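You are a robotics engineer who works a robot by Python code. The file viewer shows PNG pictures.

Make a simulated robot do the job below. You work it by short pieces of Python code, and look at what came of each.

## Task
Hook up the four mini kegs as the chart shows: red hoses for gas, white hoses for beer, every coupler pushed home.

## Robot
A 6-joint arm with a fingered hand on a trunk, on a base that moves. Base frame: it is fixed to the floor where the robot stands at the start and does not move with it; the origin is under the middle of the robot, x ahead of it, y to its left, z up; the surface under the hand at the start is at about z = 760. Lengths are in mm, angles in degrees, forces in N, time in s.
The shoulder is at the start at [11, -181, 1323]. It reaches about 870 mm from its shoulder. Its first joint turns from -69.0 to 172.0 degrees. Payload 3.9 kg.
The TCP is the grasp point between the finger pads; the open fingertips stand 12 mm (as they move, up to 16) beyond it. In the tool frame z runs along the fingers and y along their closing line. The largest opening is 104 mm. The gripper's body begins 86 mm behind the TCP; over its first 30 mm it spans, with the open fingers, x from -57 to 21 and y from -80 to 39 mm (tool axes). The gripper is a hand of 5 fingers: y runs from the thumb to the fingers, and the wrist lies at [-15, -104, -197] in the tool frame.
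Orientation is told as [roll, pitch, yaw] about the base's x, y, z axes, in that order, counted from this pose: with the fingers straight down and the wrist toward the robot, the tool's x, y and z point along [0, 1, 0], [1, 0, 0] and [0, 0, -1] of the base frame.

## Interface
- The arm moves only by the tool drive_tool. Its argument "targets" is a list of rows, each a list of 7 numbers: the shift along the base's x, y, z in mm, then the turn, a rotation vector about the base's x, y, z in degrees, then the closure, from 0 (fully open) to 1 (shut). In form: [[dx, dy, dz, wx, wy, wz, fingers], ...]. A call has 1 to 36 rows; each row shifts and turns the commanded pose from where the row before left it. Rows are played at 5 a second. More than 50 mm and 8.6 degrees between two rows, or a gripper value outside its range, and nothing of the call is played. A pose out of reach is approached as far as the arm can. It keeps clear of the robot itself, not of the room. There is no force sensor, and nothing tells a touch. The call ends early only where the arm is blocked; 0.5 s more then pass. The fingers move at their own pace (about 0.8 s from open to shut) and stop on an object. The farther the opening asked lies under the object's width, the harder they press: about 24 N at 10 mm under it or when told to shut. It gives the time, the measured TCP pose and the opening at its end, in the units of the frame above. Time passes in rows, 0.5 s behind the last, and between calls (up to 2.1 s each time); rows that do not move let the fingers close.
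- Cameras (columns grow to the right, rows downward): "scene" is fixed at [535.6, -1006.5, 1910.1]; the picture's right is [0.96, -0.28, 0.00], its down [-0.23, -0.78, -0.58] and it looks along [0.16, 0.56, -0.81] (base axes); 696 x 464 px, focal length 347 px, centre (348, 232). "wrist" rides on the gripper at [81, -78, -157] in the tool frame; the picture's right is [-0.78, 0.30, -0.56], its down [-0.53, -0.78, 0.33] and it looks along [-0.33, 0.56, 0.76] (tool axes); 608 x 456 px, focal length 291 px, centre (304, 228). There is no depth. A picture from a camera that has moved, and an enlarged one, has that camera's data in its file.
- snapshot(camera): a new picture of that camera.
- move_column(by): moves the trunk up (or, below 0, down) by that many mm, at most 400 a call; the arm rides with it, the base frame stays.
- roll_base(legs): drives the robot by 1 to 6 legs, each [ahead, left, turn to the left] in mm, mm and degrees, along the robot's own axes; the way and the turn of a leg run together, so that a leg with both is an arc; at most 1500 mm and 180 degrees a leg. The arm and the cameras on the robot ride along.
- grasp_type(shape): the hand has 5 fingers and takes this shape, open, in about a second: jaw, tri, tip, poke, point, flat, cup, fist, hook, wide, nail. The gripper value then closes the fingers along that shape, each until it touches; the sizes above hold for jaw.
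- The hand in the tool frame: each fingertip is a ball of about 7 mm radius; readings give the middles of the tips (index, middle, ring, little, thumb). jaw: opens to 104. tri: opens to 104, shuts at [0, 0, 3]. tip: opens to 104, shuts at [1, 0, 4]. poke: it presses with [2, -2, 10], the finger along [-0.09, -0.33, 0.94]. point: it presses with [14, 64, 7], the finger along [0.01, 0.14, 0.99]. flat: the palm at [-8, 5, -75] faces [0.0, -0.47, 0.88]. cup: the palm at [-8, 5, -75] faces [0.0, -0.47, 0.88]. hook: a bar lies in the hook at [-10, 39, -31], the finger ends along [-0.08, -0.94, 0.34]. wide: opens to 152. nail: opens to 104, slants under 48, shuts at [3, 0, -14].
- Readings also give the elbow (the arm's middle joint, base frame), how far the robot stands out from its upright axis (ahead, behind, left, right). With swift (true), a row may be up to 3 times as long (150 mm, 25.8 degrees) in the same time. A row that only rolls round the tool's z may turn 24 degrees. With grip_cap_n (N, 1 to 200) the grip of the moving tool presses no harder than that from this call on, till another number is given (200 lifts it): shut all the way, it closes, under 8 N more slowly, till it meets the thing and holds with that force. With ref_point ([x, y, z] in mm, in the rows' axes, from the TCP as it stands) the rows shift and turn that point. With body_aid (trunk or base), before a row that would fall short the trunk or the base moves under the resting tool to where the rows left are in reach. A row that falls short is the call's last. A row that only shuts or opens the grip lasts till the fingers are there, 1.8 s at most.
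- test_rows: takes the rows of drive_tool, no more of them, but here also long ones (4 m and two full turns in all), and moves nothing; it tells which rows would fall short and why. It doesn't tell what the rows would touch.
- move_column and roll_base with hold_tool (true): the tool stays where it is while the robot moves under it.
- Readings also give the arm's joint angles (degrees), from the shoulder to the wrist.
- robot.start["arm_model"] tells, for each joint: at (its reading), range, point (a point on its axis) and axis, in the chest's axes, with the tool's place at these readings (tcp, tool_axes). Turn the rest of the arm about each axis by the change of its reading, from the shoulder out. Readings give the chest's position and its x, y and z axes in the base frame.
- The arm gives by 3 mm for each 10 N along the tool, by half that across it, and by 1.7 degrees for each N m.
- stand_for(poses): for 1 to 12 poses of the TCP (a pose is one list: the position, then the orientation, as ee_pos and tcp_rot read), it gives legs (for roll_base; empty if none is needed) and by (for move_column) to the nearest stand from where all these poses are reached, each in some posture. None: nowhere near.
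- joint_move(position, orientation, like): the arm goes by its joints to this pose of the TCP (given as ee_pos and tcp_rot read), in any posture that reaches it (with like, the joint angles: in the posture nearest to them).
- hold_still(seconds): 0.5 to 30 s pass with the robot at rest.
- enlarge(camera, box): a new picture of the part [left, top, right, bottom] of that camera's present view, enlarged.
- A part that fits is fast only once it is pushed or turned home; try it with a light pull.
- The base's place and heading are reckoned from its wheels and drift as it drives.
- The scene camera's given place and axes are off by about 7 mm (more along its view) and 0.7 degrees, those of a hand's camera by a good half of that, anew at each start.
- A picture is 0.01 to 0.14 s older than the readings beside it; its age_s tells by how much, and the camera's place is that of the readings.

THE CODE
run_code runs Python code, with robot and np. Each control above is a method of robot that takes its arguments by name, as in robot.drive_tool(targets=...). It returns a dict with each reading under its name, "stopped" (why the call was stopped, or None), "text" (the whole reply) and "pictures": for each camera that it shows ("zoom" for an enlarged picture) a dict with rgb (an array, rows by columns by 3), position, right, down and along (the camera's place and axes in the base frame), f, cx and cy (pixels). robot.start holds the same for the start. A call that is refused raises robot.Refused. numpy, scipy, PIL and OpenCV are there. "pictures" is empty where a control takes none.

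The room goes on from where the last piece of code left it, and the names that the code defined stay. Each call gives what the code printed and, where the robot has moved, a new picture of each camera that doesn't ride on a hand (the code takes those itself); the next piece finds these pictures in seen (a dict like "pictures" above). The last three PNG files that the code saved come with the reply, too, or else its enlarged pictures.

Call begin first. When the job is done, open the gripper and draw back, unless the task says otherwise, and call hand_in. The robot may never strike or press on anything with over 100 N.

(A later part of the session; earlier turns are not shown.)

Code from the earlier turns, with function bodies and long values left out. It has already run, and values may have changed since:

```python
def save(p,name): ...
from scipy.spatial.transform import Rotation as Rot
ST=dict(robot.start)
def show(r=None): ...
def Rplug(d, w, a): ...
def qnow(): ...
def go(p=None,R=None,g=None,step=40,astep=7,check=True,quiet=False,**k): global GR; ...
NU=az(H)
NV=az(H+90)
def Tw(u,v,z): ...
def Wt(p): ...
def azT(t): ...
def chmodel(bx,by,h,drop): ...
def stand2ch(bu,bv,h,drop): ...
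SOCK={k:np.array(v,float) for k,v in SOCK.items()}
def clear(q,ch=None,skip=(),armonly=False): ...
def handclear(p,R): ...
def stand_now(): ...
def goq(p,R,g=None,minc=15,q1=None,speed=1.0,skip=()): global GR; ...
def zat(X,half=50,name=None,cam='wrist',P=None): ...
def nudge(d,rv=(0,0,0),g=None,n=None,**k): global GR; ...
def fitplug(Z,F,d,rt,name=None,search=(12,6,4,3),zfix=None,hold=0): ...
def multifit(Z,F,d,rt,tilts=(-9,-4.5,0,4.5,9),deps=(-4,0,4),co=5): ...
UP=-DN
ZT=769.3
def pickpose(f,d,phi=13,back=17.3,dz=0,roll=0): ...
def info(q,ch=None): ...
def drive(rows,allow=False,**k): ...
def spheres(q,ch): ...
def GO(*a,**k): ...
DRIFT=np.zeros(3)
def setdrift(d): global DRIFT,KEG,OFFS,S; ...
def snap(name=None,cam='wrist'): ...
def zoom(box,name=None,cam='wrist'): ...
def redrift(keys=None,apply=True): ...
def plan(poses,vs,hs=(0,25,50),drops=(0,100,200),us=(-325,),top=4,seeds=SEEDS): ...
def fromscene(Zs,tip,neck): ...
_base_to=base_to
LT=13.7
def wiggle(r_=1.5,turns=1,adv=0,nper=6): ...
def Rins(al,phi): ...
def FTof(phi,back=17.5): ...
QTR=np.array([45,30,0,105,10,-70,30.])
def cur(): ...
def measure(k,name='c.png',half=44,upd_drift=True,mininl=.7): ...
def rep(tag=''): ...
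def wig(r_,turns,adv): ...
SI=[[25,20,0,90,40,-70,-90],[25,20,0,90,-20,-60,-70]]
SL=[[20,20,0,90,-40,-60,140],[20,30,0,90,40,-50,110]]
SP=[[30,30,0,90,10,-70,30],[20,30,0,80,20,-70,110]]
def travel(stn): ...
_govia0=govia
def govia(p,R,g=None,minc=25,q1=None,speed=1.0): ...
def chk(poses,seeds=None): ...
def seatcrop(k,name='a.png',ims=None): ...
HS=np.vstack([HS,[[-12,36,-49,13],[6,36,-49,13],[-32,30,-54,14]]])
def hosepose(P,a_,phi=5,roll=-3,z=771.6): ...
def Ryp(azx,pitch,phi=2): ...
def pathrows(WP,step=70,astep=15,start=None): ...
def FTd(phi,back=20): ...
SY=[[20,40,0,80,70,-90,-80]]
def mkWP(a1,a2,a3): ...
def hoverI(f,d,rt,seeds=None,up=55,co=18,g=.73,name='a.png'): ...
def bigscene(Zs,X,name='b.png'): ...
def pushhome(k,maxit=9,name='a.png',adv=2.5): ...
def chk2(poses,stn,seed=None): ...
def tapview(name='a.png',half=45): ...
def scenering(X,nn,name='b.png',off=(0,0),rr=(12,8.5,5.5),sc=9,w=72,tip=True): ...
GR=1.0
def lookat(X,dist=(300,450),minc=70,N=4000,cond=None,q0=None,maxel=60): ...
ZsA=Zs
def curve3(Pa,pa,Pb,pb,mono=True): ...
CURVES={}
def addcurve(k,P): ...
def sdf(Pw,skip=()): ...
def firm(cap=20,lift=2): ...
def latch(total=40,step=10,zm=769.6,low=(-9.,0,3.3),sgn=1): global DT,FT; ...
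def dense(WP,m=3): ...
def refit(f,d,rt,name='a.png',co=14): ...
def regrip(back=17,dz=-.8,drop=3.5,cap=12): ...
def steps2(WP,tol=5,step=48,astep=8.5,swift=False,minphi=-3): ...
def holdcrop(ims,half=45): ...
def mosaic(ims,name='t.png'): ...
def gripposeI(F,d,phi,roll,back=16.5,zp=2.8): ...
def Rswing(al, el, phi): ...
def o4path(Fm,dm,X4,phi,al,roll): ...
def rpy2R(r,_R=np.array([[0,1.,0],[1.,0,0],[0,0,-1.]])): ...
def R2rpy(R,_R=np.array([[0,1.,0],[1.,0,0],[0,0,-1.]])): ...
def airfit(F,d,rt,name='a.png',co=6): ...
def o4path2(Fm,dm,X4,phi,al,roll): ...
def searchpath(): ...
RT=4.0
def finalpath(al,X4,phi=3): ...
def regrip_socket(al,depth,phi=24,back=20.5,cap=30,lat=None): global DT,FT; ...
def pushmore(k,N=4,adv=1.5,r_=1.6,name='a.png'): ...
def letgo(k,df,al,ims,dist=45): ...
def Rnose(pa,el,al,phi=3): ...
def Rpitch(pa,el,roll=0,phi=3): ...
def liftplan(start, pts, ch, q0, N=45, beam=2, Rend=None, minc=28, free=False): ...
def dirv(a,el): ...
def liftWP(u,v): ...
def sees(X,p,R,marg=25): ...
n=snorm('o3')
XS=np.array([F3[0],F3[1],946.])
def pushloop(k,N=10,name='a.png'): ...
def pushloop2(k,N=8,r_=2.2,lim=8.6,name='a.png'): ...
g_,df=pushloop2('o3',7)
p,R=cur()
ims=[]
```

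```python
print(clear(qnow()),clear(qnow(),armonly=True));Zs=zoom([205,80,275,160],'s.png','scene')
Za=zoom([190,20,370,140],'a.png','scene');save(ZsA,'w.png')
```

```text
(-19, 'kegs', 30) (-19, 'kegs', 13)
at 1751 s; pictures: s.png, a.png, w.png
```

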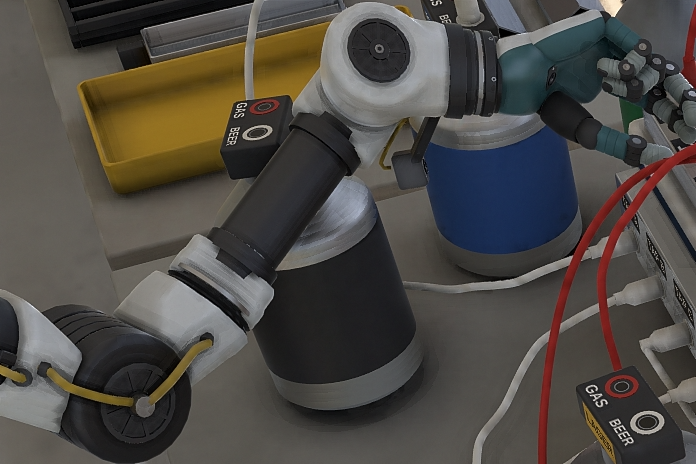

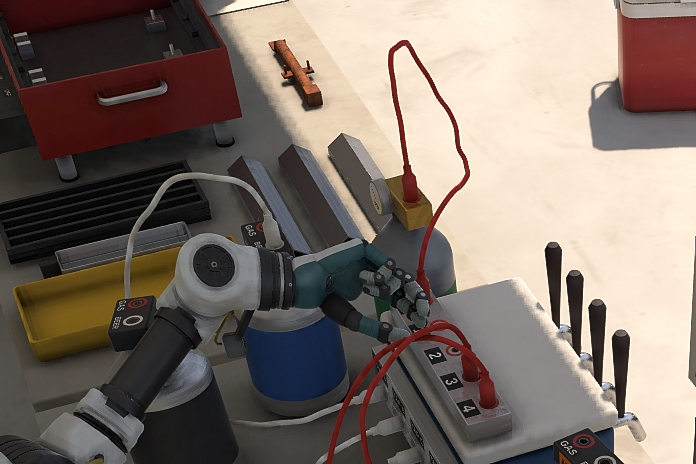

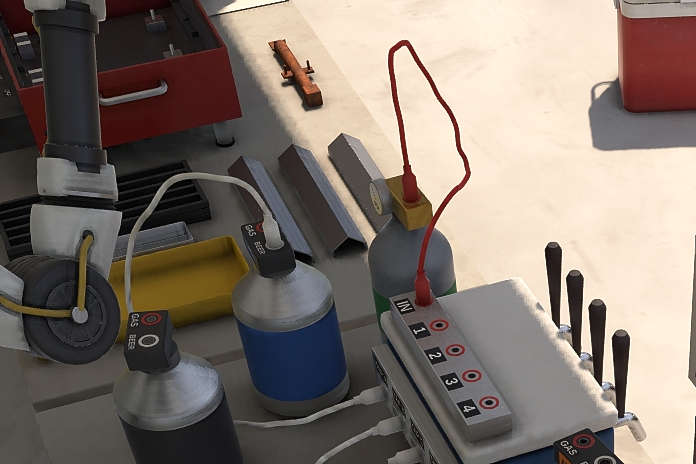

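```python
p,R=cur();chk([(p-NV*30+NU*10-[0,0,10],R),(p-NV*30+NU*10-[0,0,10]+azT(-45)*22,R)])
nudge(-NV*30+NU*10-[0,0,10],n=10);nudge(azT(-45)*20,n=6)
print(clear(qnow()),clear(qnow(),armonly=True));Za=zoom([190,20,370,140],'a.png','scene');Zs=zoom([205,80,275,160],'s.png','scene')
```

```text
(array([ 34.,  15.,   0.,  77., -36., -51., -29.]), 19, (-4, 'kegs', 13), [(27, 'man', 9), (35, 'hr2', 7)])
   (array([ 35.,  18.,   0.,  75., -34., -49., -28.]), 22, (16, 'kegs', 13), [(22, 'hr2', 7), (26, 'man', 15)])
(10, 'kegs', 30) (10, 'kegs', 13)
at 1755 s; pictures: scene, a.png, s.png
```

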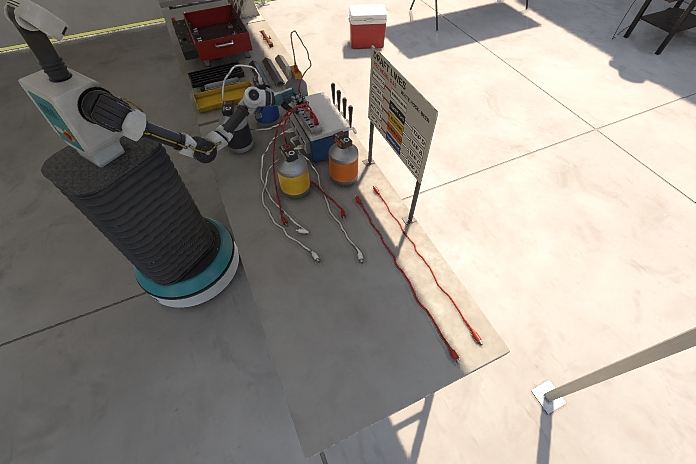

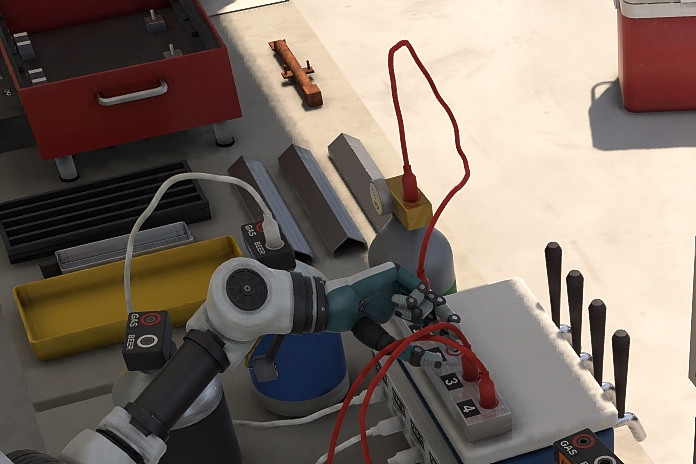

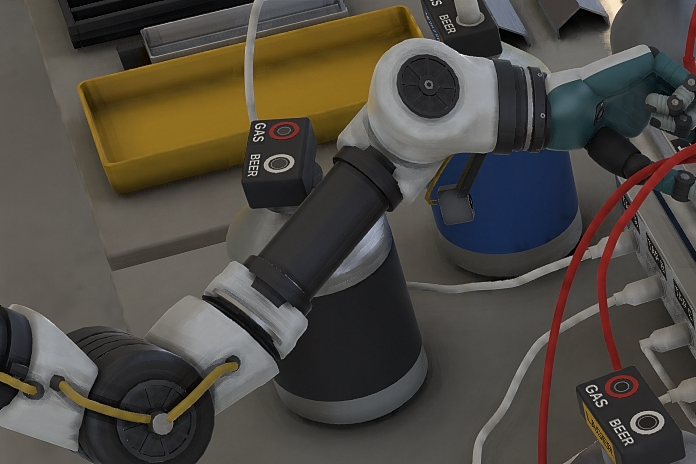

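```python
import inspect
S=snap('s.png','scene');W=snap('w.png')
p,R=cur();print(Wt(p),stand_now(),qnow(),clear(qnow(),armonly=True),handclear(p,R))
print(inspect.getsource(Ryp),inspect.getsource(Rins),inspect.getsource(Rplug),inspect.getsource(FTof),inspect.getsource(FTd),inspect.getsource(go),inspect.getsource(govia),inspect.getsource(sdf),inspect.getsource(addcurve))
for dz in (20,40,70,100):
    print('up',dz);chk([(p+UP*dz,R)])
for a in (10,20,30):
    ax=azT(-45+90);R2=Rot.from_rotvec(ax*np.radians(a)).as_matrix()@R
    print('pitch',a,R2[:,2]);chk([(p,R2),(p+UP*30-azT(-45)*15,R2)])
```

```text
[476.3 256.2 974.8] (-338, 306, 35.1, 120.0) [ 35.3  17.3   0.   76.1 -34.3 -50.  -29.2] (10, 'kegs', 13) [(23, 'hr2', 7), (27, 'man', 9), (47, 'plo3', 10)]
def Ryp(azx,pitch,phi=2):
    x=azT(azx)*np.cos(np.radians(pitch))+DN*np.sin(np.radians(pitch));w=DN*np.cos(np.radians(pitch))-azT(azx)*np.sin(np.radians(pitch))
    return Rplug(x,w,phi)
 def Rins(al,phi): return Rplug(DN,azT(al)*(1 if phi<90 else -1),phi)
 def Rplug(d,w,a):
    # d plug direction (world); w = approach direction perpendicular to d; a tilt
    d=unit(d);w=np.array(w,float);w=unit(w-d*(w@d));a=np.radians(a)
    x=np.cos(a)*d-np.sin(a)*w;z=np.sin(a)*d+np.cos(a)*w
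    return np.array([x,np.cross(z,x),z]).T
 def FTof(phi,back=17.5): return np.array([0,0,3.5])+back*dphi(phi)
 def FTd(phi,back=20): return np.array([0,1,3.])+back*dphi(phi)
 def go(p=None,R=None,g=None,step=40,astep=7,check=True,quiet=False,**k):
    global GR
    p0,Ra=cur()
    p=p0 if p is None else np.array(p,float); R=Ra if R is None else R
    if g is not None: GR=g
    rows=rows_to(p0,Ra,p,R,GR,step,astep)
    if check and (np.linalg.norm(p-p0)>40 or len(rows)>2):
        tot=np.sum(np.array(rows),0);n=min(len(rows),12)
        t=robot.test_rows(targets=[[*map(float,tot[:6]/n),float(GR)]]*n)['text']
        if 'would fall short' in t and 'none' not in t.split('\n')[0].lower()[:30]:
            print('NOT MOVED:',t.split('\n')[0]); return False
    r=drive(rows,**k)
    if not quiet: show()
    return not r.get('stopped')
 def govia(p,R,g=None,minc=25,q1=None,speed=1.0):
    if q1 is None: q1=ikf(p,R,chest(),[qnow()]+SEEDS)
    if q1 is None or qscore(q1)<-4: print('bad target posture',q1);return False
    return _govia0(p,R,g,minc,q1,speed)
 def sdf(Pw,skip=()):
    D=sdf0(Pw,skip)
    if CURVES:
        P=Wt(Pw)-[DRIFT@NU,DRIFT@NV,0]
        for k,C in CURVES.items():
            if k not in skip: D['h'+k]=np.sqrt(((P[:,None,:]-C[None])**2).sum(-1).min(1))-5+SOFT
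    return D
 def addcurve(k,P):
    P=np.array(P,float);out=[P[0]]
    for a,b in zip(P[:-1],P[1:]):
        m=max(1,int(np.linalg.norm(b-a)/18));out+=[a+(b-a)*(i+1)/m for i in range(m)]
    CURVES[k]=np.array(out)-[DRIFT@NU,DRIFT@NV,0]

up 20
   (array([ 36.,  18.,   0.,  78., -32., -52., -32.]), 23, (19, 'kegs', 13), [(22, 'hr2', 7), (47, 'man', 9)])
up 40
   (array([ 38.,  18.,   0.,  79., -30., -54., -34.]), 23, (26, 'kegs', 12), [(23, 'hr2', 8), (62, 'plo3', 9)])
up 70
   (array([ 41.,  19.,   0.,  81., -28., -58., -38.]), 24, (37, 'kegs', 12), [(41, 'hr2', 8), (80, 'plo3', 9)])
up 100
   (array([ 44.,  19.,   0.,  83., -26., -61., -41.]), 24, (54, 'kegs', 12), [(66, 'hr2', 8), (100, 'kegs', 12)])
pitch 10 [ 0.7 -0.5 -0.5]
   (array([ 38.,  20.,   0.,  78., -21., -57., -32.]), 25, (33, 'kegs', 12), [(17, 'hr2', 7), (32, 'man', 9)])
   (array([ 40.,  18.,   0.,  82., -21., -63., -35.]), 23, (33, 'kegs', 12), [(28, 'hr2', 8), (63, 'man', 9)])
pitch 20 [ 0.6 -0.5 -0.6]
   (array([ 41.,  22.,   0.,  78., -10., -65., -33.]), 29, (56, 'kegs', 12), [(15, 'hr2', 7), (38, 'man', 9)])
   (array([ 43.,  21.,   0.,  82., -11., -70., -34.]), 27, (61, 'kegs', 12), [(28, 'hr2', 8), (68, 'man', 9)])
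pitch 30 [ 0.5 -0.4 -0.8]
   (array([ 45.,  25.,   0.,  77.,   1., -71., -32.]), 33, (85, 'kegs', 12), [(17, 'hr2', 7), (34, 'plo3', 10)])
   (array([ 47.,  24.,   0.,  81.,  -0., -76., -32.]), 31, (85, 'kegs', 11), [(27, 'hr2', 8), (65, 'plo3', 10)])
at 1755 s; pictures: s.png, w.png
```

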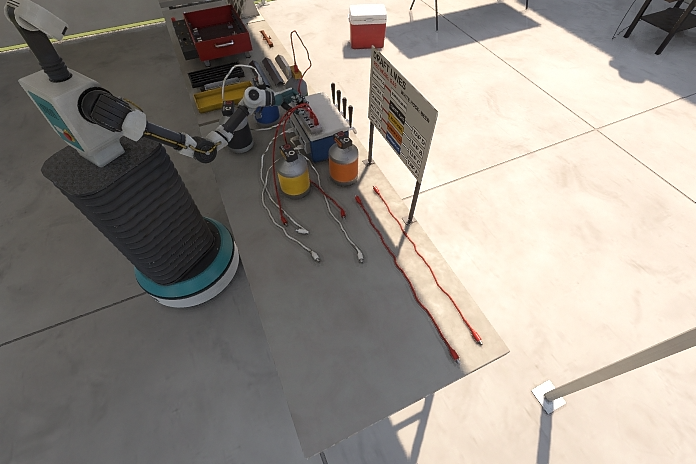

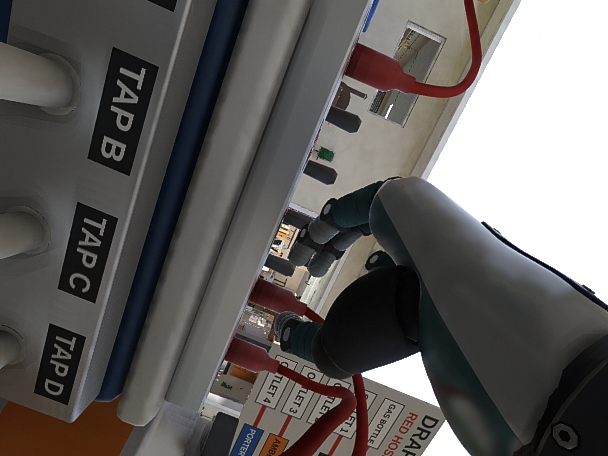

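```python
p,R=cur();ax=azT(45)
RP=lambda a:Rot.from_rotvec(ax*np.radians(a)).as_matrix()@R
WP=[(p+UP*5,RP(8)),(p+UP*10+azT(115)*20,RP(16)),(p+UP*20+azT(115)*45,RP(22)),(p+UP*60+azT(120)*65,RP(25)),(p+UP*130+azT(125)*70,RP(28))]
chk(dense([(p,R)]+WP,2))
print(ST['fingertips'])
Zs=zat(Tw(450,220,990),55,'s.png',cam='scene')
```

```text
(array([ 35.,  18.,   0.,  76., -34., -50., -29.]), 22, (14, 'kegs', 13), [(23, 'hr2', 7), (27, 'man', 9)])
   (array([ 36.,  19.,   0.,  77., -28., -53., -31.]), 23, (21, 'kegs', 13), [(20, 'hr2', 7), (32, 'man', 9)])
   (array([ 38.,  19.,   0.,  78., -23., -57., -32.]), 24, (31, 'kegs', 12), [(18, 'hr2', 7), (36, 'man', 9)])
   (array([ 39.,  19.,   0.,  79., -20., -60., -33.]), 24, (31, 'kegs', 12), [(27, 'hr2', 7), (41, 'man', 9)])
   (array([ 41.,  18.,   0.,  80., -17., -64., -33.]), 23, (34, 'kegs', 12), [(33, 'hr2', 8), (46, 'man', 9)])
   (array([ 43.,  18.,   0.,  80., -15., -67., -33.]), 22, (37, 'kegs', 12), [(40, 'hr2', 8), (53, 'man', 9)])
   (array([ 44.,  17.,   0.,  81., -13., -71., -33.]), 21, (42, 'kegs', 12), [(49, 'hr2', 8), (54, 'plIN', 15)])
   (array([ 46.,  16.,   0.,  82., -13., -75., -34.]), 19, (47, 'kegs', 11), [(62, 'hr2', 8), (66, 'plIN', 15)])
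   (array([ 49.,  15.,   0.,  84., -12., -79., -35.]), 18, (47, 'kegs', 9), [(80, 'hr2', 8), (81, 'plIN', 9)])
   (array([ 53.,  15.,   0.,  84., -11., -84., -36.]), 19, (57, 'kegs', 9), [(105, 'hr2', 8), (111, 'plIN', 9)])
   (array([ 58.,  16.,   0.,  84., -10., -89., -37.]), 19, (74, 'kegs', 8), [(135, 'hr2', 8), (143, 'plIN', 9)])
[[9.0, 21.2, 4.0], [-7.7, 21.8, 3.0], [-24.8, -6.7, -55.2], [-37.0, -7.9, -62.2], [-0.5, -22.9, 2.7]]
at 1755 s; pictures: s.png
```

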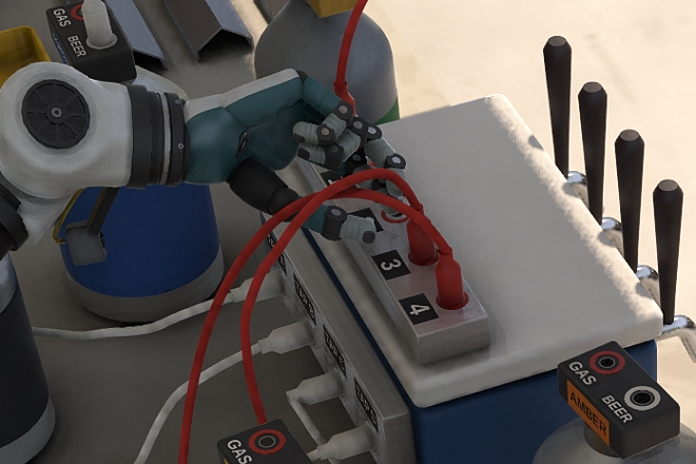

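```python
def rowsg(WP,step=30,astep=6,g=None):
    rows=pathrows(WP,step=step,astep=astep)
    return [r[:6]+[float(GR if g is None else g)] for r in rows]
drive(rowsg(WP,step=20,astep=5));show()
Zs=zat(Tw(400,220,950),110,'s.png',cam='scene');W=snap('w.png')
```

```text
t 1757.7 pos [685.7, 416.0, 1104.3] rot [-42.1, 0.2, 53.4] gap 31.5 q [58.4, 14.7, 0.0, 83.8, -10.6, -89.1, -37.7] base [-80.2, 297.8, 43.2] stop None
at 1758 s; pictures: scene, s.png, w.png
```

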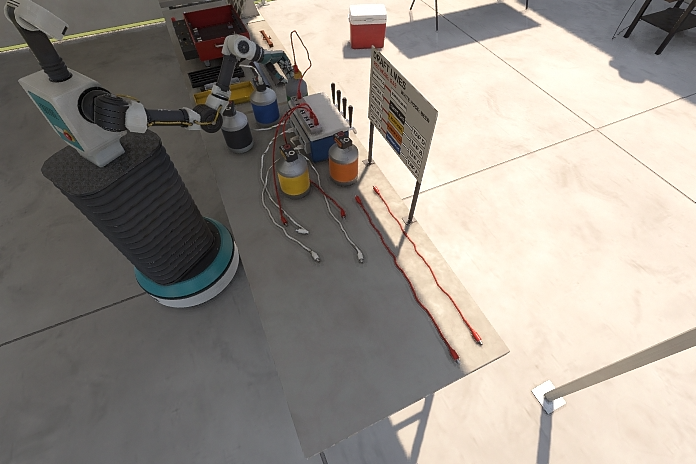

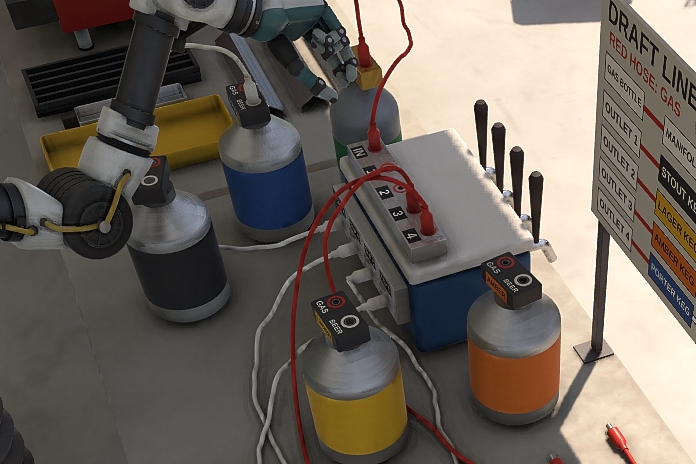

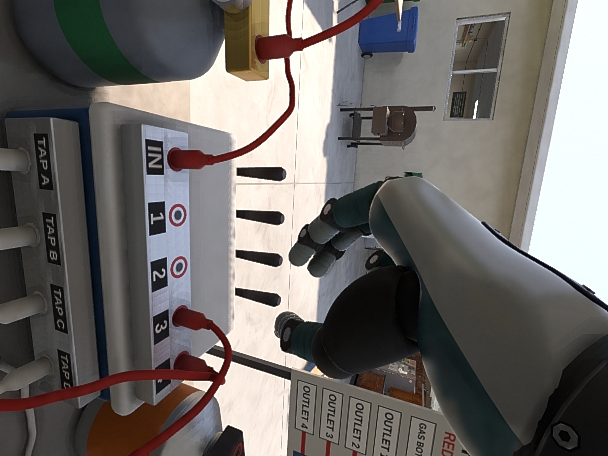

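```python
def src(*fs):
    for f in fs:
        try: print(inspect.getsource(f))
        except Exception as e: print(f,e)
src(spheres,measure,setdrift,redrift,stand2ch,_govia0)
print(np.round(HS));print(CURVES['r2'][::3].round());print(DRIFT@NU,DRIFT@NV)
print(list(sdf(np.array([Tw(400,200,1000)])).keys()))
Zs=zat(Tw(380,150,900),85,'s.png',cam='scene');W=snap('w.png')
```

```text
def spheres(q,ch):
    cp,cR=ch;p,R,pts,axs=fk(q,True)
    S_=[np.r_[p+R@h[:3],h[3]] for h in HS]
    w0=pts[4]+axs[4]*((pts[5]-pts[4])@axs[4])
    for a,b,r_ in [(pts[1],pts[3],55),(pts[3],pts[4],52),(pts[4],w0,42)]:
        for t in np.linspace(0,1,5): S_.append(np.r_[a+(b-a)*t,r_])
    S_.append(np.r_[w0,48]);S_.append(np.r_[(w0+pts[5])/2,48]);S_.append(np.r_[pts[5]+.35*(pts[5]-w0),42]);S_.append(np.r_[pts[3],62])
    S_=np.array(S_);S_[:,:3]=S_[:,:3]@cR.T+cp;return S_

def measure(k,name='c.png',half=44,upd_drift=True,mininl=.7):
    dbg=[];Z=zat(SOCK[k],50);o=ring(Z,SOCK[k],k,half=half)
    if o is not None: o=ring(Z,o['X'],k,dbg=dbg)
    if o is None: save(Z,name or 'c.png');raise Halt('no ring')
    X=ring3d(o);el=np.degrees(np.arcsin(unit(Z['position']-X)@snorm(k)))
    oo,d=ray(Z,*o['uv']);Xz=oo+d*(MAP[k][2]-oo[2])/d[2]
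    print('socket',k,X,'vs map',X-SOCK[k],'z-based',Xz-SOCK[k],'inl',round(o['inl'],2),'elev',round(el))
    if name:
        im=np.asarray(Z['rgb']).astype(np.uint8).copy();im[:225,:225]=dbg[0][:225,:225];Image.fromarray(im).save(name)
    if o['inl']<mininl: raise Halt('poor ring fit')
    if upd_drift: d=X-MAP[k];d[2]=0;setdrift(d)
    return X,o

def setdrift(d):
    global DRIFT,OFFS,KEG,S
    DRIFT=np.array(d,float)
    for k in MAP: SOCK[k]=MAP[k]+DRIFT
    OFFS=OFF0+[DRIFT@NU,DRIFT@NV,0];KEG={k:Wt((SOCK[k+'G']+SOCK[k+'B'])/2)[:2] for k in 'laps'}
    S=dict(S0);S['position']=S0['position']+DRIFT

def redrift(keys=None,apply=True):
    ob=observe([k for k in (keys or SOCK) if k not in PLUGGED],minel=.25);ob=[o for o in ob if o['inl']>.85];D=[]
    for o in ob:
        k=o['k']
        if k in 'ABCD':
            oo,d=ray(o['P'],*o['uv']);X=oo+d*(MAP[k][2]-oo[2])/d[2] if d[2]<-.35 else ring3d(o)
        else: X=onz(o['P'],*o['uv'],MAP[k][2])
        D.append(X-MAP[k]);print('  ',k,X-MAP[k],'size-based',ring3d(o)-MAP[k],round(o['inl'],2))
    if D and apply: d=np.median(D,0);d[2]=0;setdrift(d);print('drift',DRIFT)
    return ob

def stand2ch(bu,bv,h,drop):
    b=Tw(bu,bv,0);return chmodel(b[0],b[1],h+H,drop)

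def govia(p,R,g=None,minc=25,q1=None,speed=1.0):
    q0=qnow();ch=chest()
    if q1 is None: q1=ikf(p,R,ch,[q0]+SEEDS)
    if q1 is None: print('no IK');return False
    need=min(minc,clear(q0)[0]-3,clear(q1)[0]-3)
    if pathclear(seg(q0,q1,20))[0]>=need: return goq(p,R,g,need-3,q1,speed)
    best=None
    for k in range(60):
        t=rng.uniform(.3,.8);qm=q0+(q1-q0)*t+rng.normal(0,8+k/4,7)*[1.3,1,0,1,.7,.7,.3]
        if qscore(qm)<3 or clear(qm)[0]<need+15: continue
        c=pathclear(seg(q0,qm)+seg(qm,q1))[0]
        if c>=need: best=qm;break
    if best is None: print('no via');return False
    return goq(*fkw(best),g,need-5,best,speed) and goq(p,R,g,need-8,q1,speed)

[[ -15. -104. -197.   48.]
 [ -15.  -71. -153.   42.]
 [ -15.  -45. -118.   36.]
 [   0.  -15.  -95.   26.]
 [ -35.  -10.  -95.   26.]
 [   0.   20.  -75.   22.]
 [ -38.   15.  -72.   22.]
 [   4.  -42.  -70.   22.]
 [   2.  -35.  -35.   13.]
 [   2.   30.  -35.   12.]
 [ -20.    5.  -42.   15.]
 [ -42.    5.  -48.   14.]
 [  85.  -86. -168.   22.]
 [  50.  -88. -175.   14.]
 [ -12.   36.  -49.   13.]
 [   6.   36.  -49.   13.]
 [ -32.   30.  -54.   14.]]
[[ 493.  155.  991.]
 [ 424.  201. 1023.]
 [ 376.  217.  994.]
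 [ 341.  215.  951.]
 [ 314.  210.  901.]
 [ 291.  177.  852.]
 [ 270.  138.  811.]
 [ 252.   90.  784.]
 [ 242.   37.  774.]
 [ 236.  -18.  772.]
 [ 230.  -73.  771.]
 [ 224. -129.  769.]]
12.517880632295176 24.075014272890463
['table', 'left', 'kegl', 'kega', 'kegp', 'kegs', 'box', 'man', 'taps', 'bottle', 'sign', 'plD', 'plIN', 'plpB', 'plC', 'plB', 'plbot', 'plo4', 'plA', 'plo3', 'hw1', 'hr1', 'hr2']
at 1758 s; pictures: s.png, w.png
```

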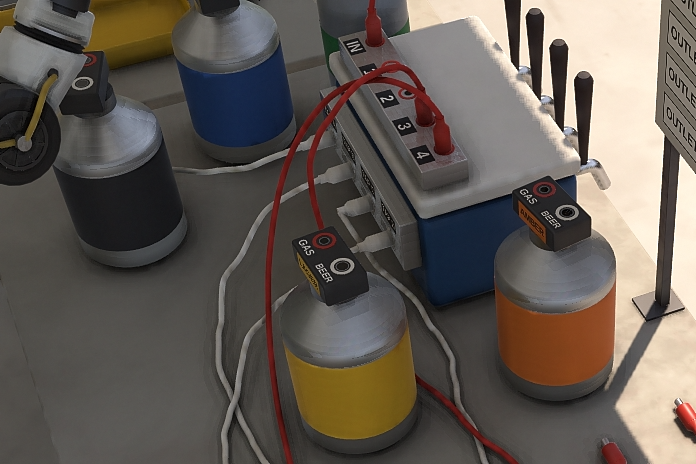

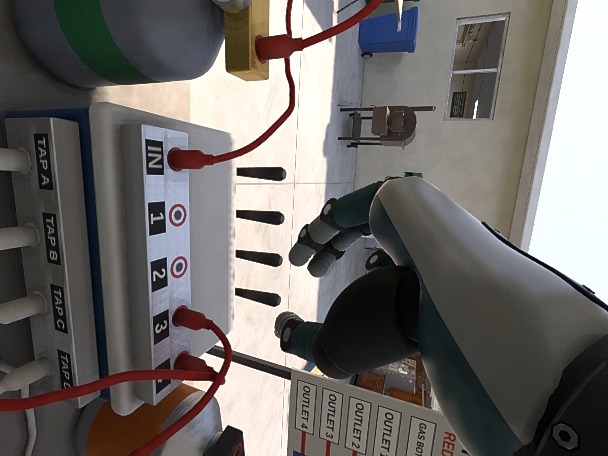

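```python
curve3(W,[(205,321),(222,335),(228,355),(217,385),(192,412),(160,435),(135,454)],Zs,[(422,100),(417,87),(410,72),(392,66),(370,73),(345,97),(322,127),(311,160),(312,195),(320,225)])
print()
curve3(W,[(215,375),(190,375),(150,375),(110,380),(70,397),(30,403),(0,404)],Zs,[(437,118),(415,90),(385,80),(350,87),(315,112),(290,150),(276,200),(269,270),(272,350),(286,460)])
```

```text
(205, 321) [(np.float64(0.7), np.float64(0.1), [501.0, 238.0, 982.0]), (np.float64(3.4), np.float64(0.1), [471.0, 256.0, 1006.0])]
(222, 335) [(np.float64(1.9), np.float64(0.1), [493.0, 233.0, 1008.0]), (np.float64(2.1), np.float64(0.0), [491.0, 235.0, 1010.0])]
(228, 355) [(np.float64(1.9), np.float64(0.1), [489.0, 218.0, 1019.0]), (np.float64(2.1), np.float64(0.0), [486.0, 220.0, 1021.0])]
(217, 385) [(np.float64(0.0), np.float64(0.1), [487.0, 185.0, 1009.0]), (np.float64(3.6), np.float64(0.1), [453.0, 216.0, 1034.0])]
(192, 412) [(np.float64(4.5), np.float64(0.3), [429.0, 208.0, 1030.0])]
(160, 435) [(np.float64(5.1), np.float64(0.0), [409.0, 203.0, 1021.0])]
(135, 454) [(np.float64(5.5), np.float64(0.1), [395.0, 197.0, 1013.0])]

(215, 375) [(np.float64(0.7), np.float64(0.1), [490.0, 192.0, 1004.0]), (np.float64(1.4), np.float64(0.1), [474.0, 206.0, 1016.0])]
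(190, 375) [(np.float64(0.0), np.float64(14.5), [502.0, 185.0, 982.0]), (np.float64(2.5), np.float64(0.1), [443.0, 225.0, 1016.0])]
(150, 375) [(np.float64(3.3), np.float64(0.4), [416.0, 238.0, 1003.0])]
(110, 380) [(np.float64(3.8), np.float64(0.4), [396.0, 243.0, 991.0])]
(70, 397) [(np.float64(4.2), np.float64(0.5), [377.0, 240.0, 980.0])]
(30, 403) [(np.float64(4.6), np.float64(0.6), [365.0, 240.0, 966.0])]
(0, 404) [(np.float64(4.9), np.float64(0.2), [356.0, 242.0, 954.0])]
at 1758 s; pictures: none, as the robot has not moved
```

```python
addcurve('r3',[(503,233,985),(489,222,1015),(453,216,1034),(429,208,1030),(395,197,1013),(365,185,970),(350,170,900),(350,150,830),(385,100,778),(430,0,772),(450,-180,770)])
for k in ('o2','o1'):
  for phi in (3,22,35,50,70):
    row=[]
    for al in range(-180,180,15):
        R=Rins(al,phi);p=SOCK[k]-R@FTof(phi,19);hc=[h for h in handclear(p,R)][:1];row.append(f"{al}:{hc[0][0]}{hc[0][1]}")
    print(k,phi,' '.join(row))
```

```text
o2 3 -180:-42taps -165:-28taps -150:-1box -135:-33bottle -120:-44bottle -105:-22plIN -90:-24kegp -75:-4plIN -60:1man -45:2man -30:2man -15:4man 0:-17hr2 15:-17hr3 30:-5plo3 45:-19plo3 60:-16plo4 75:-28kega 90:-17plo4 105:-34sign 120:-42taps 135:-39taps 150:-39taps 165:-39taps
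o2 22 -180:-27taps -165:-11taps -150:2hr1 -135:-34plbot -120:-34bottle -105:-11plIN -90:-9plIN -75:2plIN -60:9plIN -45:19man -30:19man -15:11hr2 0:-9hr2 15:-12hr3 30:-11hr3 45:-18plo3 60:-9plo3 75:-12plo4 90:-9plo4 105:-20sign 120:-18taps 135:-22taps 150:-9taps 165:-11taps
o2 35 -180:-14taps -165:-9taps -150:15plbot -135:-14plbot -120:-29bottle -105:10plIN -90:12plIN -75:15plIN -60:19plIN -45:27man -30:27man -15:22hr2 0:7hr2 15:-5hr3 30:-9plo3 45:-16plo3 60:-6plo3 75:2plo3 90:-5hr3 105:-3plo3 120:-13plo3 135:-14plo3 150:-8taps 165:-9taps
o2 50 -180:15plo3 -165:25plo3 -150:29plIN -135:4bottle -120:-7plbot -105:31bottle -90:34man -75:34man -60:35man -45:35man -30:33plo3 -15:22plo3 0:11plo3 15:-1plo3 30:-9plo3 45:-9plo3 60:0plo3 75:11plo3 90:6hr3 105:6hr3 120:-2plo3 135:-6plo3 150:-4plo3 165:4plo3
o2 70 -180:9plo3 -165:17plo3 -150:25plo3 -135:30plo3 -120:30plo3 -105:29plo3 -90:30plo3 -75:31plo3 -60:34plo3 -45:32plo3 -30:23plo3 -15:14plo3 0:5plo3 15:0plo3 30:-1plo3 45:4plo3 60:12plo3 75:22plo3 90:29plo3 105:21plo3 120:13plo3 135:6plo3 150:3plo3 165:4plo3
o1 3 -180:-38taps -165:2taps -150:-5hr1 -135:-47bottle -120:-60bottle -105:-19bottle -90:-31kegp -75:-44kegp -60:-12plIN -45:-13plIN -30:-1plIN -15:4man 0:6hr2 15:-21hr2 30:-4hr3 45:-13box 60:-32plo4 75:-28box 90:-44box 105:-43taps 120:-43taps 135:-39taps 150:-39taps 165:-39taps
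o1 22 -180:-3taps -165:7plIN -150:-13hr1 -135:-34plbot -120:-50bottle -105:-14bottle -90:-10plpB -75:-22kegp -60:-12plIN -45:-13plIN -30:-2plIN -15:10plIN 0:18man 15:1hr2 30:-20hr3 45:-8hr3 60:-16hr3 75:-12plo3 90:-9plo3 105:-9taps 120:-46taps 135:-22taps 150:-10taps 165:-11taps
o1 35 -180:-2taps -165:4plIN -150:-9plIN -135:-30plbot -120:-28bottle -105:2plIN -90:-5hr1 -75:-15kegp -60:-13plIN -45:-14plIN -30:-3plIN -15:8plIN 0:19plIN 15:21hr2 30:5hr3 45:6hr3 60:5plo3 75:9plo3 90:11plo3 105:-6taps 120:-14taps 135:-14taps 150:-8taps 165:-10taps
o1 50 -180:11plIN -165:0plIN -150:-9plIN -135:-9plIN -120:-5bottle -105:11plIN -90:14hr1 -75:7plIN -60:-2plIN -45:-6plIN -30:-4plIN -15:4plIN 0:15plIN 15:25plIN 30:21hr3 45:22plo3 60:23plo3 75:32plo3 90:35man 105:35man 120:34taps 135:34taps 150:33plIN 165:22plIN
o1 70 -180:5plIN -165:0plIN -150:-1plIN -135:4plIN -120:13plIN -105:22plIN -90:30plIN -75:21plIN -60:13plIN -45:7plIN -30:3plIN -15:4plIN 0:10plIN 15:17plIN 30:25plIN 45:30plIN 60:30plIN 75:29plIN 90:30plIN 105:32plIN 120:35plIN 135:33plIN 150:23plIN 165:14plIN
at 1758 s; pictures: none, as the robot has not moved
```

```python
import time
def standsfor(k,al,phis=(3,22),vs=(0,100,200,300,400),hs=(10,25,40,55),drops=(0,60,120),top=3,back=19,extra=None,us=(-335,)):
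    poses=[]
    for phi in phis:
        R=Rins(al,phi);p=SOCK[k]-R@FTof(phi,back);poses+=[(p,R)]
    poses+=[(poses[0][0]+UP*80,poses[0][1]),(poses[-1][0]-azT(al)*45+UP*8,poses[-1][1])]+(extra or [])
    print(k,al,[handclear(*x)[0] for x in poses])
    return plan(poses,vs,hs=hs,drops=drops,seeds=SI[:1],top=top,us=us)
t0=time.time()
for k,al in (('o1',5),('o1',-5),('o2',-15),('o2',-28)):
    standsfor(k,al)
print(time.time()-t0)
```

```text
o1 5 [(-6, 'hr2', 1), (14, 'hr2', 1), (12, 'hr2', 12), (37, 'hr2', 7)]
   (4.0, 18, (16, 'hr3', 17), (-335, 300, 25, 120), [[41, 16, 70, 62, -30, -134], [48, 15, 68, 45, -47, -108], [45, 16, 78, 49, -37, -119], [39, 15, 84, 40, -51, -99]])
   (4.0, 20, (16, 'hr2', 17), (-335, 400, 25, 120), [[36, 29, 73, 80, -32, -139], [43, 28, 72, 60, -49, -111], [39, 31, 81, 67, -37, -122], [33, 31, 88, 57, -49, -100]])
   (3.4, 3, (16, 'hr3', 17), (-335, 200, 40, 60), [[34, 21, 65, 64, -15, -134], [39, 21, 65, 40, -33, -100], [35, 22, 74, 41, -22, -108], [30, 21, 80, 32, -37, -89]])
o1 -5 [(7, 'man', 9), (18, 'man', 8), (36, 'hr2', 12), (47, 'man', 9)]
   (8.7, 12, (23, 'hr2', 17), (-335, 400, 25, 120), [[34, 23, 77, 52, -24, -118], [41, 23, 76, 41, -44, -96], [38, 24, 84, 41, -32, -104], [32, 24, 90, 35, -47, -87]])
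   (7.7, 8, (23, 'hr2', 17), (-335, 400, 25, 60), [[34, 22, 66, 73, -20, -141], [39, 21, 66, 47, -36, -106], [35, 22, 76, 50, -26, -116], [29, 21, 82, 39, -39, -95]])
   (7.3, 7, (23, 'hr2', 17), (-335, 300, 25, 120), [[40, 9, 71, 35, -22, -115], [47, 10, 70, 26, -42, -94], [44, 9, 78, 26, -32, -104], [39, 8, 84, 20, -48, -88]])
o2 -15 [(4, 'man', 15), (11, 'hr2', 2), (32, 'hr2', 7), (24, 'hr2', 7)]
   (6.0, 9, (19, 'hr2', 15), (-335, 100, 55, 120), [[28, 29, 64, -54, -21, -8], [33, 30, 75, -9, -40, -40], [32, 30, 77, -29, -32, -35], [28, 27, 85, -12, -47, -38]])
   (5.8, 6, (42, 'hr2', 17), (-335, 400, 25, 120), [[31, 23, 77, 28, -18, -95], [37, 25, 78, 29, -40, -83], [35, 25, 84, 23, -28, -87], [30, 25, 91, 23, -45, -74]])
   (4.7, 5, (20, 'hr3', 15), (-335, 200, 55, 0), [[16, 39, 47, -118, -17, 71], [16, 35, 62, -22, -17, -17], [12, 41, 63, -72, -17, 26], [9, 34, 75, -23, -26, -15]])
o2 -28 [(2, 'man', 15), (19, 'man', 9), (47, 'hr2', 7), (34, 'man', 9)]
   (10.0, 19, (25, 'hr2', 15), (-335, 300, 55, 60), [[2, 46, 67, -63, -31, 28], [1, 51, 79, -19, -36, 2], [-1, 54, 81, -41, -38, 12], [-3, 50, 89, -20, -44, 3]])
   (8.0, 14, (22, 'hr2', 15), (-335, 300, 55, 0), [[7, 41, 52, -87, -27, 48], [5, 43, 65, -33, -26, 8], [2, 47, 69, -58, -32, 22], [0, 42, 77, -31, -35, 5]])
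   (7.8, 8, (27, 'hr2', 15), (-335, 400, 55, 0), [[-8, 52, 54, -88, -29, 66], [-15, 58, 65, -45, -20, 44], [-22, 65, 71, -58, -36, 51], [-23, 61, 79, -37, -32, 41]])
3.7659168243408203
at 1758 s; pictures: none, as the robot has not moved
```

```python
Zs=zat(Tw(540,-200,770),58,'s.png',cam='scene')
for nm,f,d in (('r4',Tw(537+12,-166+24,ZT),azT(85)),('r5',Tw(632+12,-144+24,ZT),azT(90))):
    pp,Rp=pickpose(f,d,3,17,-1,-3);print(nm,handclear(pp,Rp))
    plan([(pp,Rp),(pp+UP*60,Rp)],(-500,-400,-300,-200,-100),hs=(20,35,50,65),drops=(120,200,280,360),us=(-325,),seeds=SP,top=3)
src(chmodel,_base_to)
print(ST['text'][:1500])
```

```text
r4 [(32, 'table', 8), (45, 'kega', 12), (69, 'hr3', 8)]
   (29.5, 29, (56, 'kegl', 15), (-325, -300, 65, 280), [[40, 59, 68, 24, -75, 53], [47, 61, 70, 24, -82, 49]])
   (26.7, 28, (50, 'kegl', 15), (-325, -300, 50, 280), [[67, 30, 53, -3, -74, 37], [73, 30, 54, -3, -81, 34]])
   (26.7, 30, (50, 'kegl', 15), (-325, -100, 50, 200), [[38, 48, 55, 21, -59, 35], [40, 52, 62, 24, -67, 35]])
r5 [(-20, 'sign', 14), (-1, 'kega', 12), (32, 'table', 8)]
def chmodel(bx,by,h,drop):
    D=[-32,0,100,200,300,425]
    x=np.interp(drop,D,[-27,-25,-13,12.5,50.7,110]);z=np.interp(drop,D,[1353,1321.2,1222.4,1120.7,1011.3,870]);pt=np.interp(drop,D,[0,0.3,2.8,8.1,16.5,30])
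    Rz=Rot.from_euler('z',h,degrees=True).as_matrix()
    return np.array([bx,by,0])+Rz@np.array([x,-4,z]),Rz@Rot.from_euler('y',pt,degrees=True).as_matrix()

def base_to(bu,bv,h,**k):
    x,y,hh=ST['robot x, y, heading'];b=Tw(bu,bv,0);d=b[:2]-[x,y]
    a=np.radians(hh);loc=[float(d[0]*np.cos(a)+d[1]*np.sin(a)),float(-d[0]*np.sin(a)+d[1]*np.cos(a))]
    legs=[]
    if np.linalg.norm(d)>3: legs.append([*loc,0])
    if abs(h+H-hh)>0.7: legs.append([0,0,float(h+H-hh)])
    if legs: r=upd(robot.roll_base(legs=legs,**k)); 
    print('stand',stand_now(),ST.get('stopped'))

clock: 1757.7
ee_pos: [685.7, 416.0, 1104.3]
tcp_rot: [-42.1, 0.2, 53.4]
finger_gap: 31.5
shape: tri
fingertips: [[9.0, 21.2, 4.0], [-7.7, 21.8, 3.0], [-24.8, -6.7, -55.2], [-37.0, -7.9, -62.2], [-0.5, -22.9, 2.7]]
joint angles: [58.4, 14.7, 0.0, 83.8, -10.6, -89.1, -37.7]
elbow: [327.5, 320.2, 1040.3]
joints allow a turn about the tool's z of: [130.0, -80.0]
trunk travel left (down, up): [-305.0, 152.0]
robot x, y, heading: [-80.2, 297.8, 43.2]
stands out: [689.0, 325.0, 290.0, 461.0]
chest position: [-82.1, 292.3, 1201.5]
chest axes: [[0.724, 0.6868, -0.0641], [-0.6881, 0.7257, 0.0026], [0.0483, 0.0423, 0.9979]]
at 1758 s; pictures: s.png
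```

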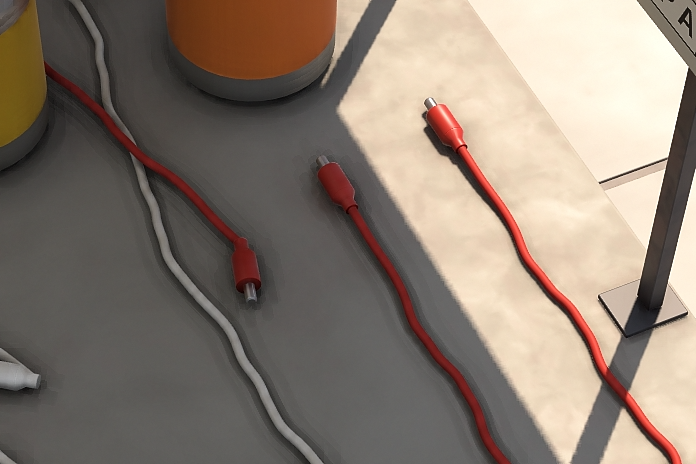

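```python
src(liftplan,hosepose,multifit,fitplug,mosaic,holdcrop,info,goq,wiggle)
print(np.round(QTR),SP,SI,SL,SY,LT,n,RT)
f,d=fromscene(Zs,(321,158),(352,208))
f5,d5=fromscene(Zs,(428,100),(461,148))
f3,d3=fromscene(Zs,(250,301),(241,241))
```

```text
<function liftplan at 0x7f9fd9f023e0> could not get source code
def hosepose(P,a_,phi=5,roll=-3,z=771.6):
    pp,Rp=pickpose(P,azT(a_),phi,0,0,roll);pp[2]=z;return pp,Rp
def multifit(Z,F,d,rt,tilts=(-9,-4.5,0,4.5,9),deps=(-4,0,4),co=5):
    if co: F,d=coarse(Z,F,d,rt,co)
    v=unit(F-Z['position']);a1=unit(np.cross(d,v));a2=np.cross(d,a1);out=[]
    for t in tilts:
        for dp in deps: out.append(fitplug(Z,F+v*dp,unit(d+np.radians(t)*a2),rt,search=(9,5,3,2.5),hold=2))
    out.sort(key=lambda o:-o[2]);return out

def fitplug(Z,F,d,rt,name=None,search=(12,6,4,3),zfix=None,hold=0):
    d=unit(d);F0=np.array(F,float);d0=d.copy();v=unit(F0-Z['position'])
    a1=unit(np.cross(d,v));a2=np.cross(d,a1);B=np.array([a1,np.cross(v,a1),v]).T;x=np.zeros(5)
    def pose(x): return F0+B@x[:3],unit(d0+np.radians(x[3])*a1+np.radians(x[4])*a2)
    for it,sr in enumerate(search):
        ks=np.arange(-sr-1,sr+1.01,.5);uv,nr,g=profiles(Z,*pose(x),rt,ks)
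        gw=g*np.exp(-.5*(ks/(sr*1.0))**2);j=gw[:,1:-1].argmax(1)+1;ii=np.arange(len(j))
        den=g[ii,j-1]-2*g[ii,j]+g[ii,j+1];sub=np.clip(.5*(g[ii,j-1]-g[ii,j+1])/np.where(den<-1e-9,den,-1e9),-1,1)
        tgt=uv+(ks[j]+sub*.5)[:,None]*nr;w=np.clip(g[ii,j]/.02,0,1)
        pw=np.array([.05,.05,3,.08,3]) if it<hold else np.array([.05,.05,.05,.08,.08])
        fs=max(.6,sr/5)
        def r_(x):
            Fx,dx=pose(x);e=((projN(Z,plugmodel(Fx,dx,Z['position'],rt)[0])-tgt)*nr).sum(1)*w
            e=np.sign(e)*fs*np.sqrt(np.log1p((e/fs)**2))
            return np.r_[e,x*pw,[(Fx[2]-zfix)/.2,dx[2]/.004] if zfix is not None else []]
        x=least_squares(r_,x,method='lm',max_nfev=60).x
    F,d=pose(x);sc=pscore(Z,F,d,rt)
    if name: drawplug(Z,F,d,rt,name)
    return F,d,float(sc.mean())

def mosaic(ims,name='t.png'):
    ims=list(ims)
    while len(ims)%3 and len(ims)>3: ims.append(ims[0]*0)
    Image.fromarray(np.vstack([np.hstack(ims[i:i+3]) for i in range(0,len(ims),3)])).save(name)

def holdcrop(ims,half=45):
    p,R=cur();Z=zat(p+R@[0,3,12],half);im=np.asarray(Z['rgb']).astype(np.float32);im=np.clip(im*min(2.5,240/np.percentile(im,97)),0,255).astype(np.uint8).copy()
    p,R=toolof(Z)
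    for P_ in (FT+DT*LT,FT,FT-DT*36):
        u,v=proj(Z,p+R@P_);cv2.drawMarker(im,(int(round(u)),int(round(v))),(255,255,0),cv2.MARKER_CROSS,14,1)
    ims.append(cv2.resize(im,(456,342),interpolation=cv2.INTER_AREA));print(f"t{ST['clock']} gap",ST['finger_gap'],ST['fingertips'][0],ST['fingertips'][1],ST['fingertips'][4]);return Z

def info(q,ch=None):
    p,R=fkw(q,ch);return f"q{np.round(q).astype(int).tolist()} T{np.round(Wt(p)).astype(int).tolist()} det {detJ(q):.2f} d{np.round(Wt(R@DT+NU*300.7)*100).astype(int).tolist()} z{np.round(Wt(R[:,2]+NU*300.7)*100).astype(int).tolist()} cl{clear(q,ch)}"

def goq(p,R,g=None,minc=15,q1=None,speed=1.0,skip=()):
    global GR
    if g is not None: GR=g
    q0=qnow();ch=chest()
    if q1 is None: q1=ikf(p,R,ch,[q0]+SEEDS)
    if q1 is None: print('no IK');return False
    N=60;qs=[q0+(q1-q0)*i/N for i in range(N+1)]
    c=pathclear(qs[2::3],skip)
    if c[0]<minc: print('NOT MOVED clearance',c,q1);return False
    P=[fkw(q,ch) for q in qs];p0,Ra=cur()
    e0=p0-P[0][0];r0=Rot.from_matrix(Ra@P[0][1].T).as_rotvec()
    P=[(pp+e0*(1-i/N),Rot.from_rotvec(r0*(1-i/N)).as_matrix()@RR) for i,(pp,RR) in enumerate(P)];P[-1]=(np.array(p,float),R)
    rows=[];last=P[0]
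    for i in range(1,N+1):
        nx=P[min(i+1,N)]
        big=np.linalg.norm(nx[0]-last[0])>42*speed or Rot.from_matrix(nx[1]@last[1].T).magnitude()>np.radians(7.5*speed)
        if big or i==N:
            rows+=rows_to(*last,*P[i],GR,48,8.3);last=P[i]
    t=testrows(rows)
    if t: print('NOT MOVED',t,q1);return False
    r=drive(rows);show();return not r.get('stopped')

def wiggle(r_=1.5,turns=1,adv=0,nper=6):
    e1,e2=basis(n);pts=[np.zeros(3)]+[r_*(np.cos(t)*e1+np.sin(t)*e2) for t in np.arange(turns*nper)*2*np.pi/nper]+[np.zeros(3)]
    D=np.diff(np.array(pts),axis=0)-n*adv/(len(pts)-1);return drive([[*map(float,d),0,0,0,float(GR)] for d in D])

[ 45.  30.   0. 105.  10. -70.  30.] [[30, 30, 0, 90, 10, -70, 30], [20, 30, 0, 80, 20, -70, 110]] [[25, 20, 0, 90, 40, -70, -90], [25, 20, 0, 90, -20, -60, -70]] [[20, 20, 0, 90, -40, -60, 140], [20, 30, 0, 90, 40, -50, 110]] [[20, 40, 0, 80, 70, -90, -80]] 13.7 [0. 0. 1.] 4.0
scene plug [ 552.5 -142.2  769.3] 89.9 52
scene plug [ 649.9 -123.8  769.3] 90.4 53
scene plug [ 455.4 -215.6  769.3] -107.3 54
at 1758 s; pictures: none, as the robot has not moved
```

```python
pp,Rp=pickpose(f,d,3,17,-1,-3)
LW=[(Tw(548,-165,795),Rpitch(88,12,-3)),(Tw(540,-175,840),Rpitch(84,30,-5)),(Tw(525,-180,920),Rpitch(76,47,-4)),(Tw(500,-175,1010),Rpitch(72,56,-10)),(Tw(480,-150,1120),Rnose(80,58,22)),(Tw(458,-40,1215),Rnose(75,56,-5))]
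print([handclear(*w)[0] for w in LW])
o=plan([(pp,Rp),(pp+UP*55,Rp)]+LW,(-400,-300,-250,-200,-150,-100),hs=(35,45,55,65),drops=(140,180,220,260),us=(-328,),seeds=SP,top=6)
```

```text
[(54, 'table', 8), (84, 'table', 11), (109, 'sign', 15), (145, 'sign', 15), (115, 'kegl', 0), (123, 'kegl', 0)]
   (2.0, 2, (53, 'kegl', 12), (-328, -100, 35, 220), [[66, 27, 35, 7, -55, 16], [68, 28, 43, 8, -64, 16], [61, 32, 47, 22, -60, 20], [50, 42, 63, 40, -58, 34], [39, 52, 80, 49, -52, 60], [31, 60, 96, 37, -48, 91], [46, 27, 95, -41, -59, 106], [68, 4, 68, -91, -65, 118]])
   (1.6, 2, (27, 'table', 18), (-328, -100, 35, 260), [[66, 30, 50, 10, -67, 17], [70, 30, 53, 9, -74, 16], [62, 35, 58, 24, -69, 23], [52, 46, 71, 42, -63, 39], [43, 57, 85, 52, -56, 64], [35, 67, 99, 42, -51, 94], [54, 29, 99, -36, -64, 98], [76, 4, 71, -88, -65, 111]])
   (1.1, 1, (54, 'kegl', 15), (-328, -250, 45, 220), [[68, 25, 32, -2, -55, 29], [69, 26, 40, -1, -64, 28], [59, 31, 49, 12, -60, 34], [47, 39, 68, 28, -58, 50], [37, 49, 85, 33, -54, 76], [34, 52, 98, 20, -58, 98], [52, 20, 87, -56, -63, 109], [78, 4, 46, -101, -74, 130]])
   (1.0, 1, (34, 'table', 18), (-328, -250, 45, 260), [[67, 28, 48, 1, -67, 28], [71, 28, 50, 1, -74, 26], [61, 33, 59, 15, -69, 35], [49, 44, 76, 30, -64, 53], [40, 54, 90, 36, -59, 79], [40, 57, 102, 25, -63, 100], [59, 21, 90, -52, -66, 101], [84, 4, 50, -99, -73, 123]])
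   (-3.8, -4, (54, 'kegl', 15), (-328, -200, 45, 220), [[61, 31, 42, 5, -59, 27], [63, 32, 48, 6, -67, 25], [54, 37, 55, 20, -62, 32], [40, 47, 71, 36, -56, 50], [27, 60, 86, 42, -47, 80], [13, 76, 100, 26, -42, 121], [46, 29, 93, -48, -66, 110], [72, 8, 59, -95, -71, 123]])
   (-4.2, -4, (45, 'table', 18), (-328, -300, 45, 260), [[74, 22, 37, -6, -63, 31], [77, 23, 41, -6, -70, 29], [67, 27, 53, 8, -67, 36], [56, 35, 72, 22, -66, 52], [49, 43, 87, 27, -64, 75], [51, 42, 98, 15, -70, 90], [64, 14, 83, -61, -63, 104], [92, 0, 32, -104, -77, 132]])
at 1758 s; pictures: none, as the robot has not moved
```

```python
o=plan([(pp,Rp),(pp+UP*55,Rp)]+LW[:5],(-300,-250,-200,-150,-100,-50),hs=(35,42,50,58),drops=(160,200,240),us=(-328,),seeds=SP,top=5)
print(clear(QTR),info(QTR,stand2ch(-338,306,35,0)))
```

```text
(19.6, 20, (42, 'table', 18), (-328, -200, 42, 240), [[65, 28, 45, 3, -63, 25], [68, 29, 49, 3, -70, 24], [59, 33, 56, 17, -65, 31], [47, 43, 73, 34, -61, 48], [37, 54, 87, 40, -54, 75], [33, 60, 101, 28, -56, 100], [53, 23, 93, -49, -64, 104]])
   (18.9, 19, (39, 'table', 18), (-328, -100, 35, 240), [[66, 28, 44, 9, -62, 17], [69, 29, 48, 9, -69, 16], [61, 34, 53, 23, -64, 22], [51, 44, 68, 41, -61, 37], [41, 54, 82, 51, -54, 62], [33, 64, 98, 40, -50, 93], [50, 28, 97, -38, -62, 102]])
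   (14.3, 14, (40, 'table', 18), (-328, -150, 35, 240), [[69, 23, 39, 2, -60, 20], [72, 24, 44, 3, -68, 19], [64, 28, 51, 16, -64, 24], [54, 37, 68, 33, -62, 39], [46, 46, 83, 41, -58, 63], [43, 49, 98, 30, -60, 86], [54, 18, 93, -47, -60, 100]])
   (13.3, 13, (53, 'table', 18), (-328, -300, 50, 240), [[68, 28, 38, -2, -61, 33], [70, 29, 43, -2, -69, 30], [59, 34, 54, 12, -65, 38], [46, 43, 73, 27, -61, 57], [36, 54, 88, 31, -56, 84], [35, 57, 100, 19, -62, 104], [56, 22, 86, -57, -66, 108]])
   (10.3, 10, (49, 'table', 18), (-328, -250, 42, 240), [[71, 22, 35, -4, -59, 28], [74, 23, 41, -3, -67, 26], [64, 27, 51, 10, -64, 32], [52, 36, 70, 26, -62, 48], [45, 44, 85, 31, -60, 72], [44, 45, 98, 19, -65, 90], [58, 15, 86, -57, -62, 105]])
(137, 'kegs', 26) q[45, 30, 0, 105, 10, -70, 30] T[407, 323, 1336] det -0.76 d[-1, 100, -7] z[61, 37, -70] cl(225, 'kegs', 35)
at 1758 s; pictures: none, as the robot has not moved
```

```python
travel((-330,-200,42,230));print(stand_now())
f,d,Z=hoverI(f,d,4.0,co=26)
```

```text
stand (-338, 306, 35.1, 0.0) None
t 1762.3 pos [654.9, 428.5, 1335.3] rot [18.4, -42.2, 13.0] gap 31.5 q [46.0, 28.5, 0.0, 105.4, 8.7, -71.7, 29.3] base [-80.2, 297.8, 43.2] stop None
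stand (-322, -209, 42.8, 2.0) None
stand (-322, -209, 42.8, 230.0) None
(-322, -209, 42.8, 230.0)
q[65, 29, 0, 50, 4, -69, 25] T[552, -169, 826] det -0.96 d[3, 93, -36] z[5, 5, -100] cl(71, 'sign', 14)
t 1773.2 pos [869.0, -45.0, 823.5] rot [2.7, -2.6, 8.0] gap 29.9 q [65.4, 28.9, 0.0, 49.9, 3.2, -70.2, 24.8] base [8.2, -209.8, 50.9] stop None
plug [ 568.1 -143.6  769.3] 92.5 score 0.7 tool [21.3 10.9 55.9]
at 1773 s; pictures: scene, a.png
```

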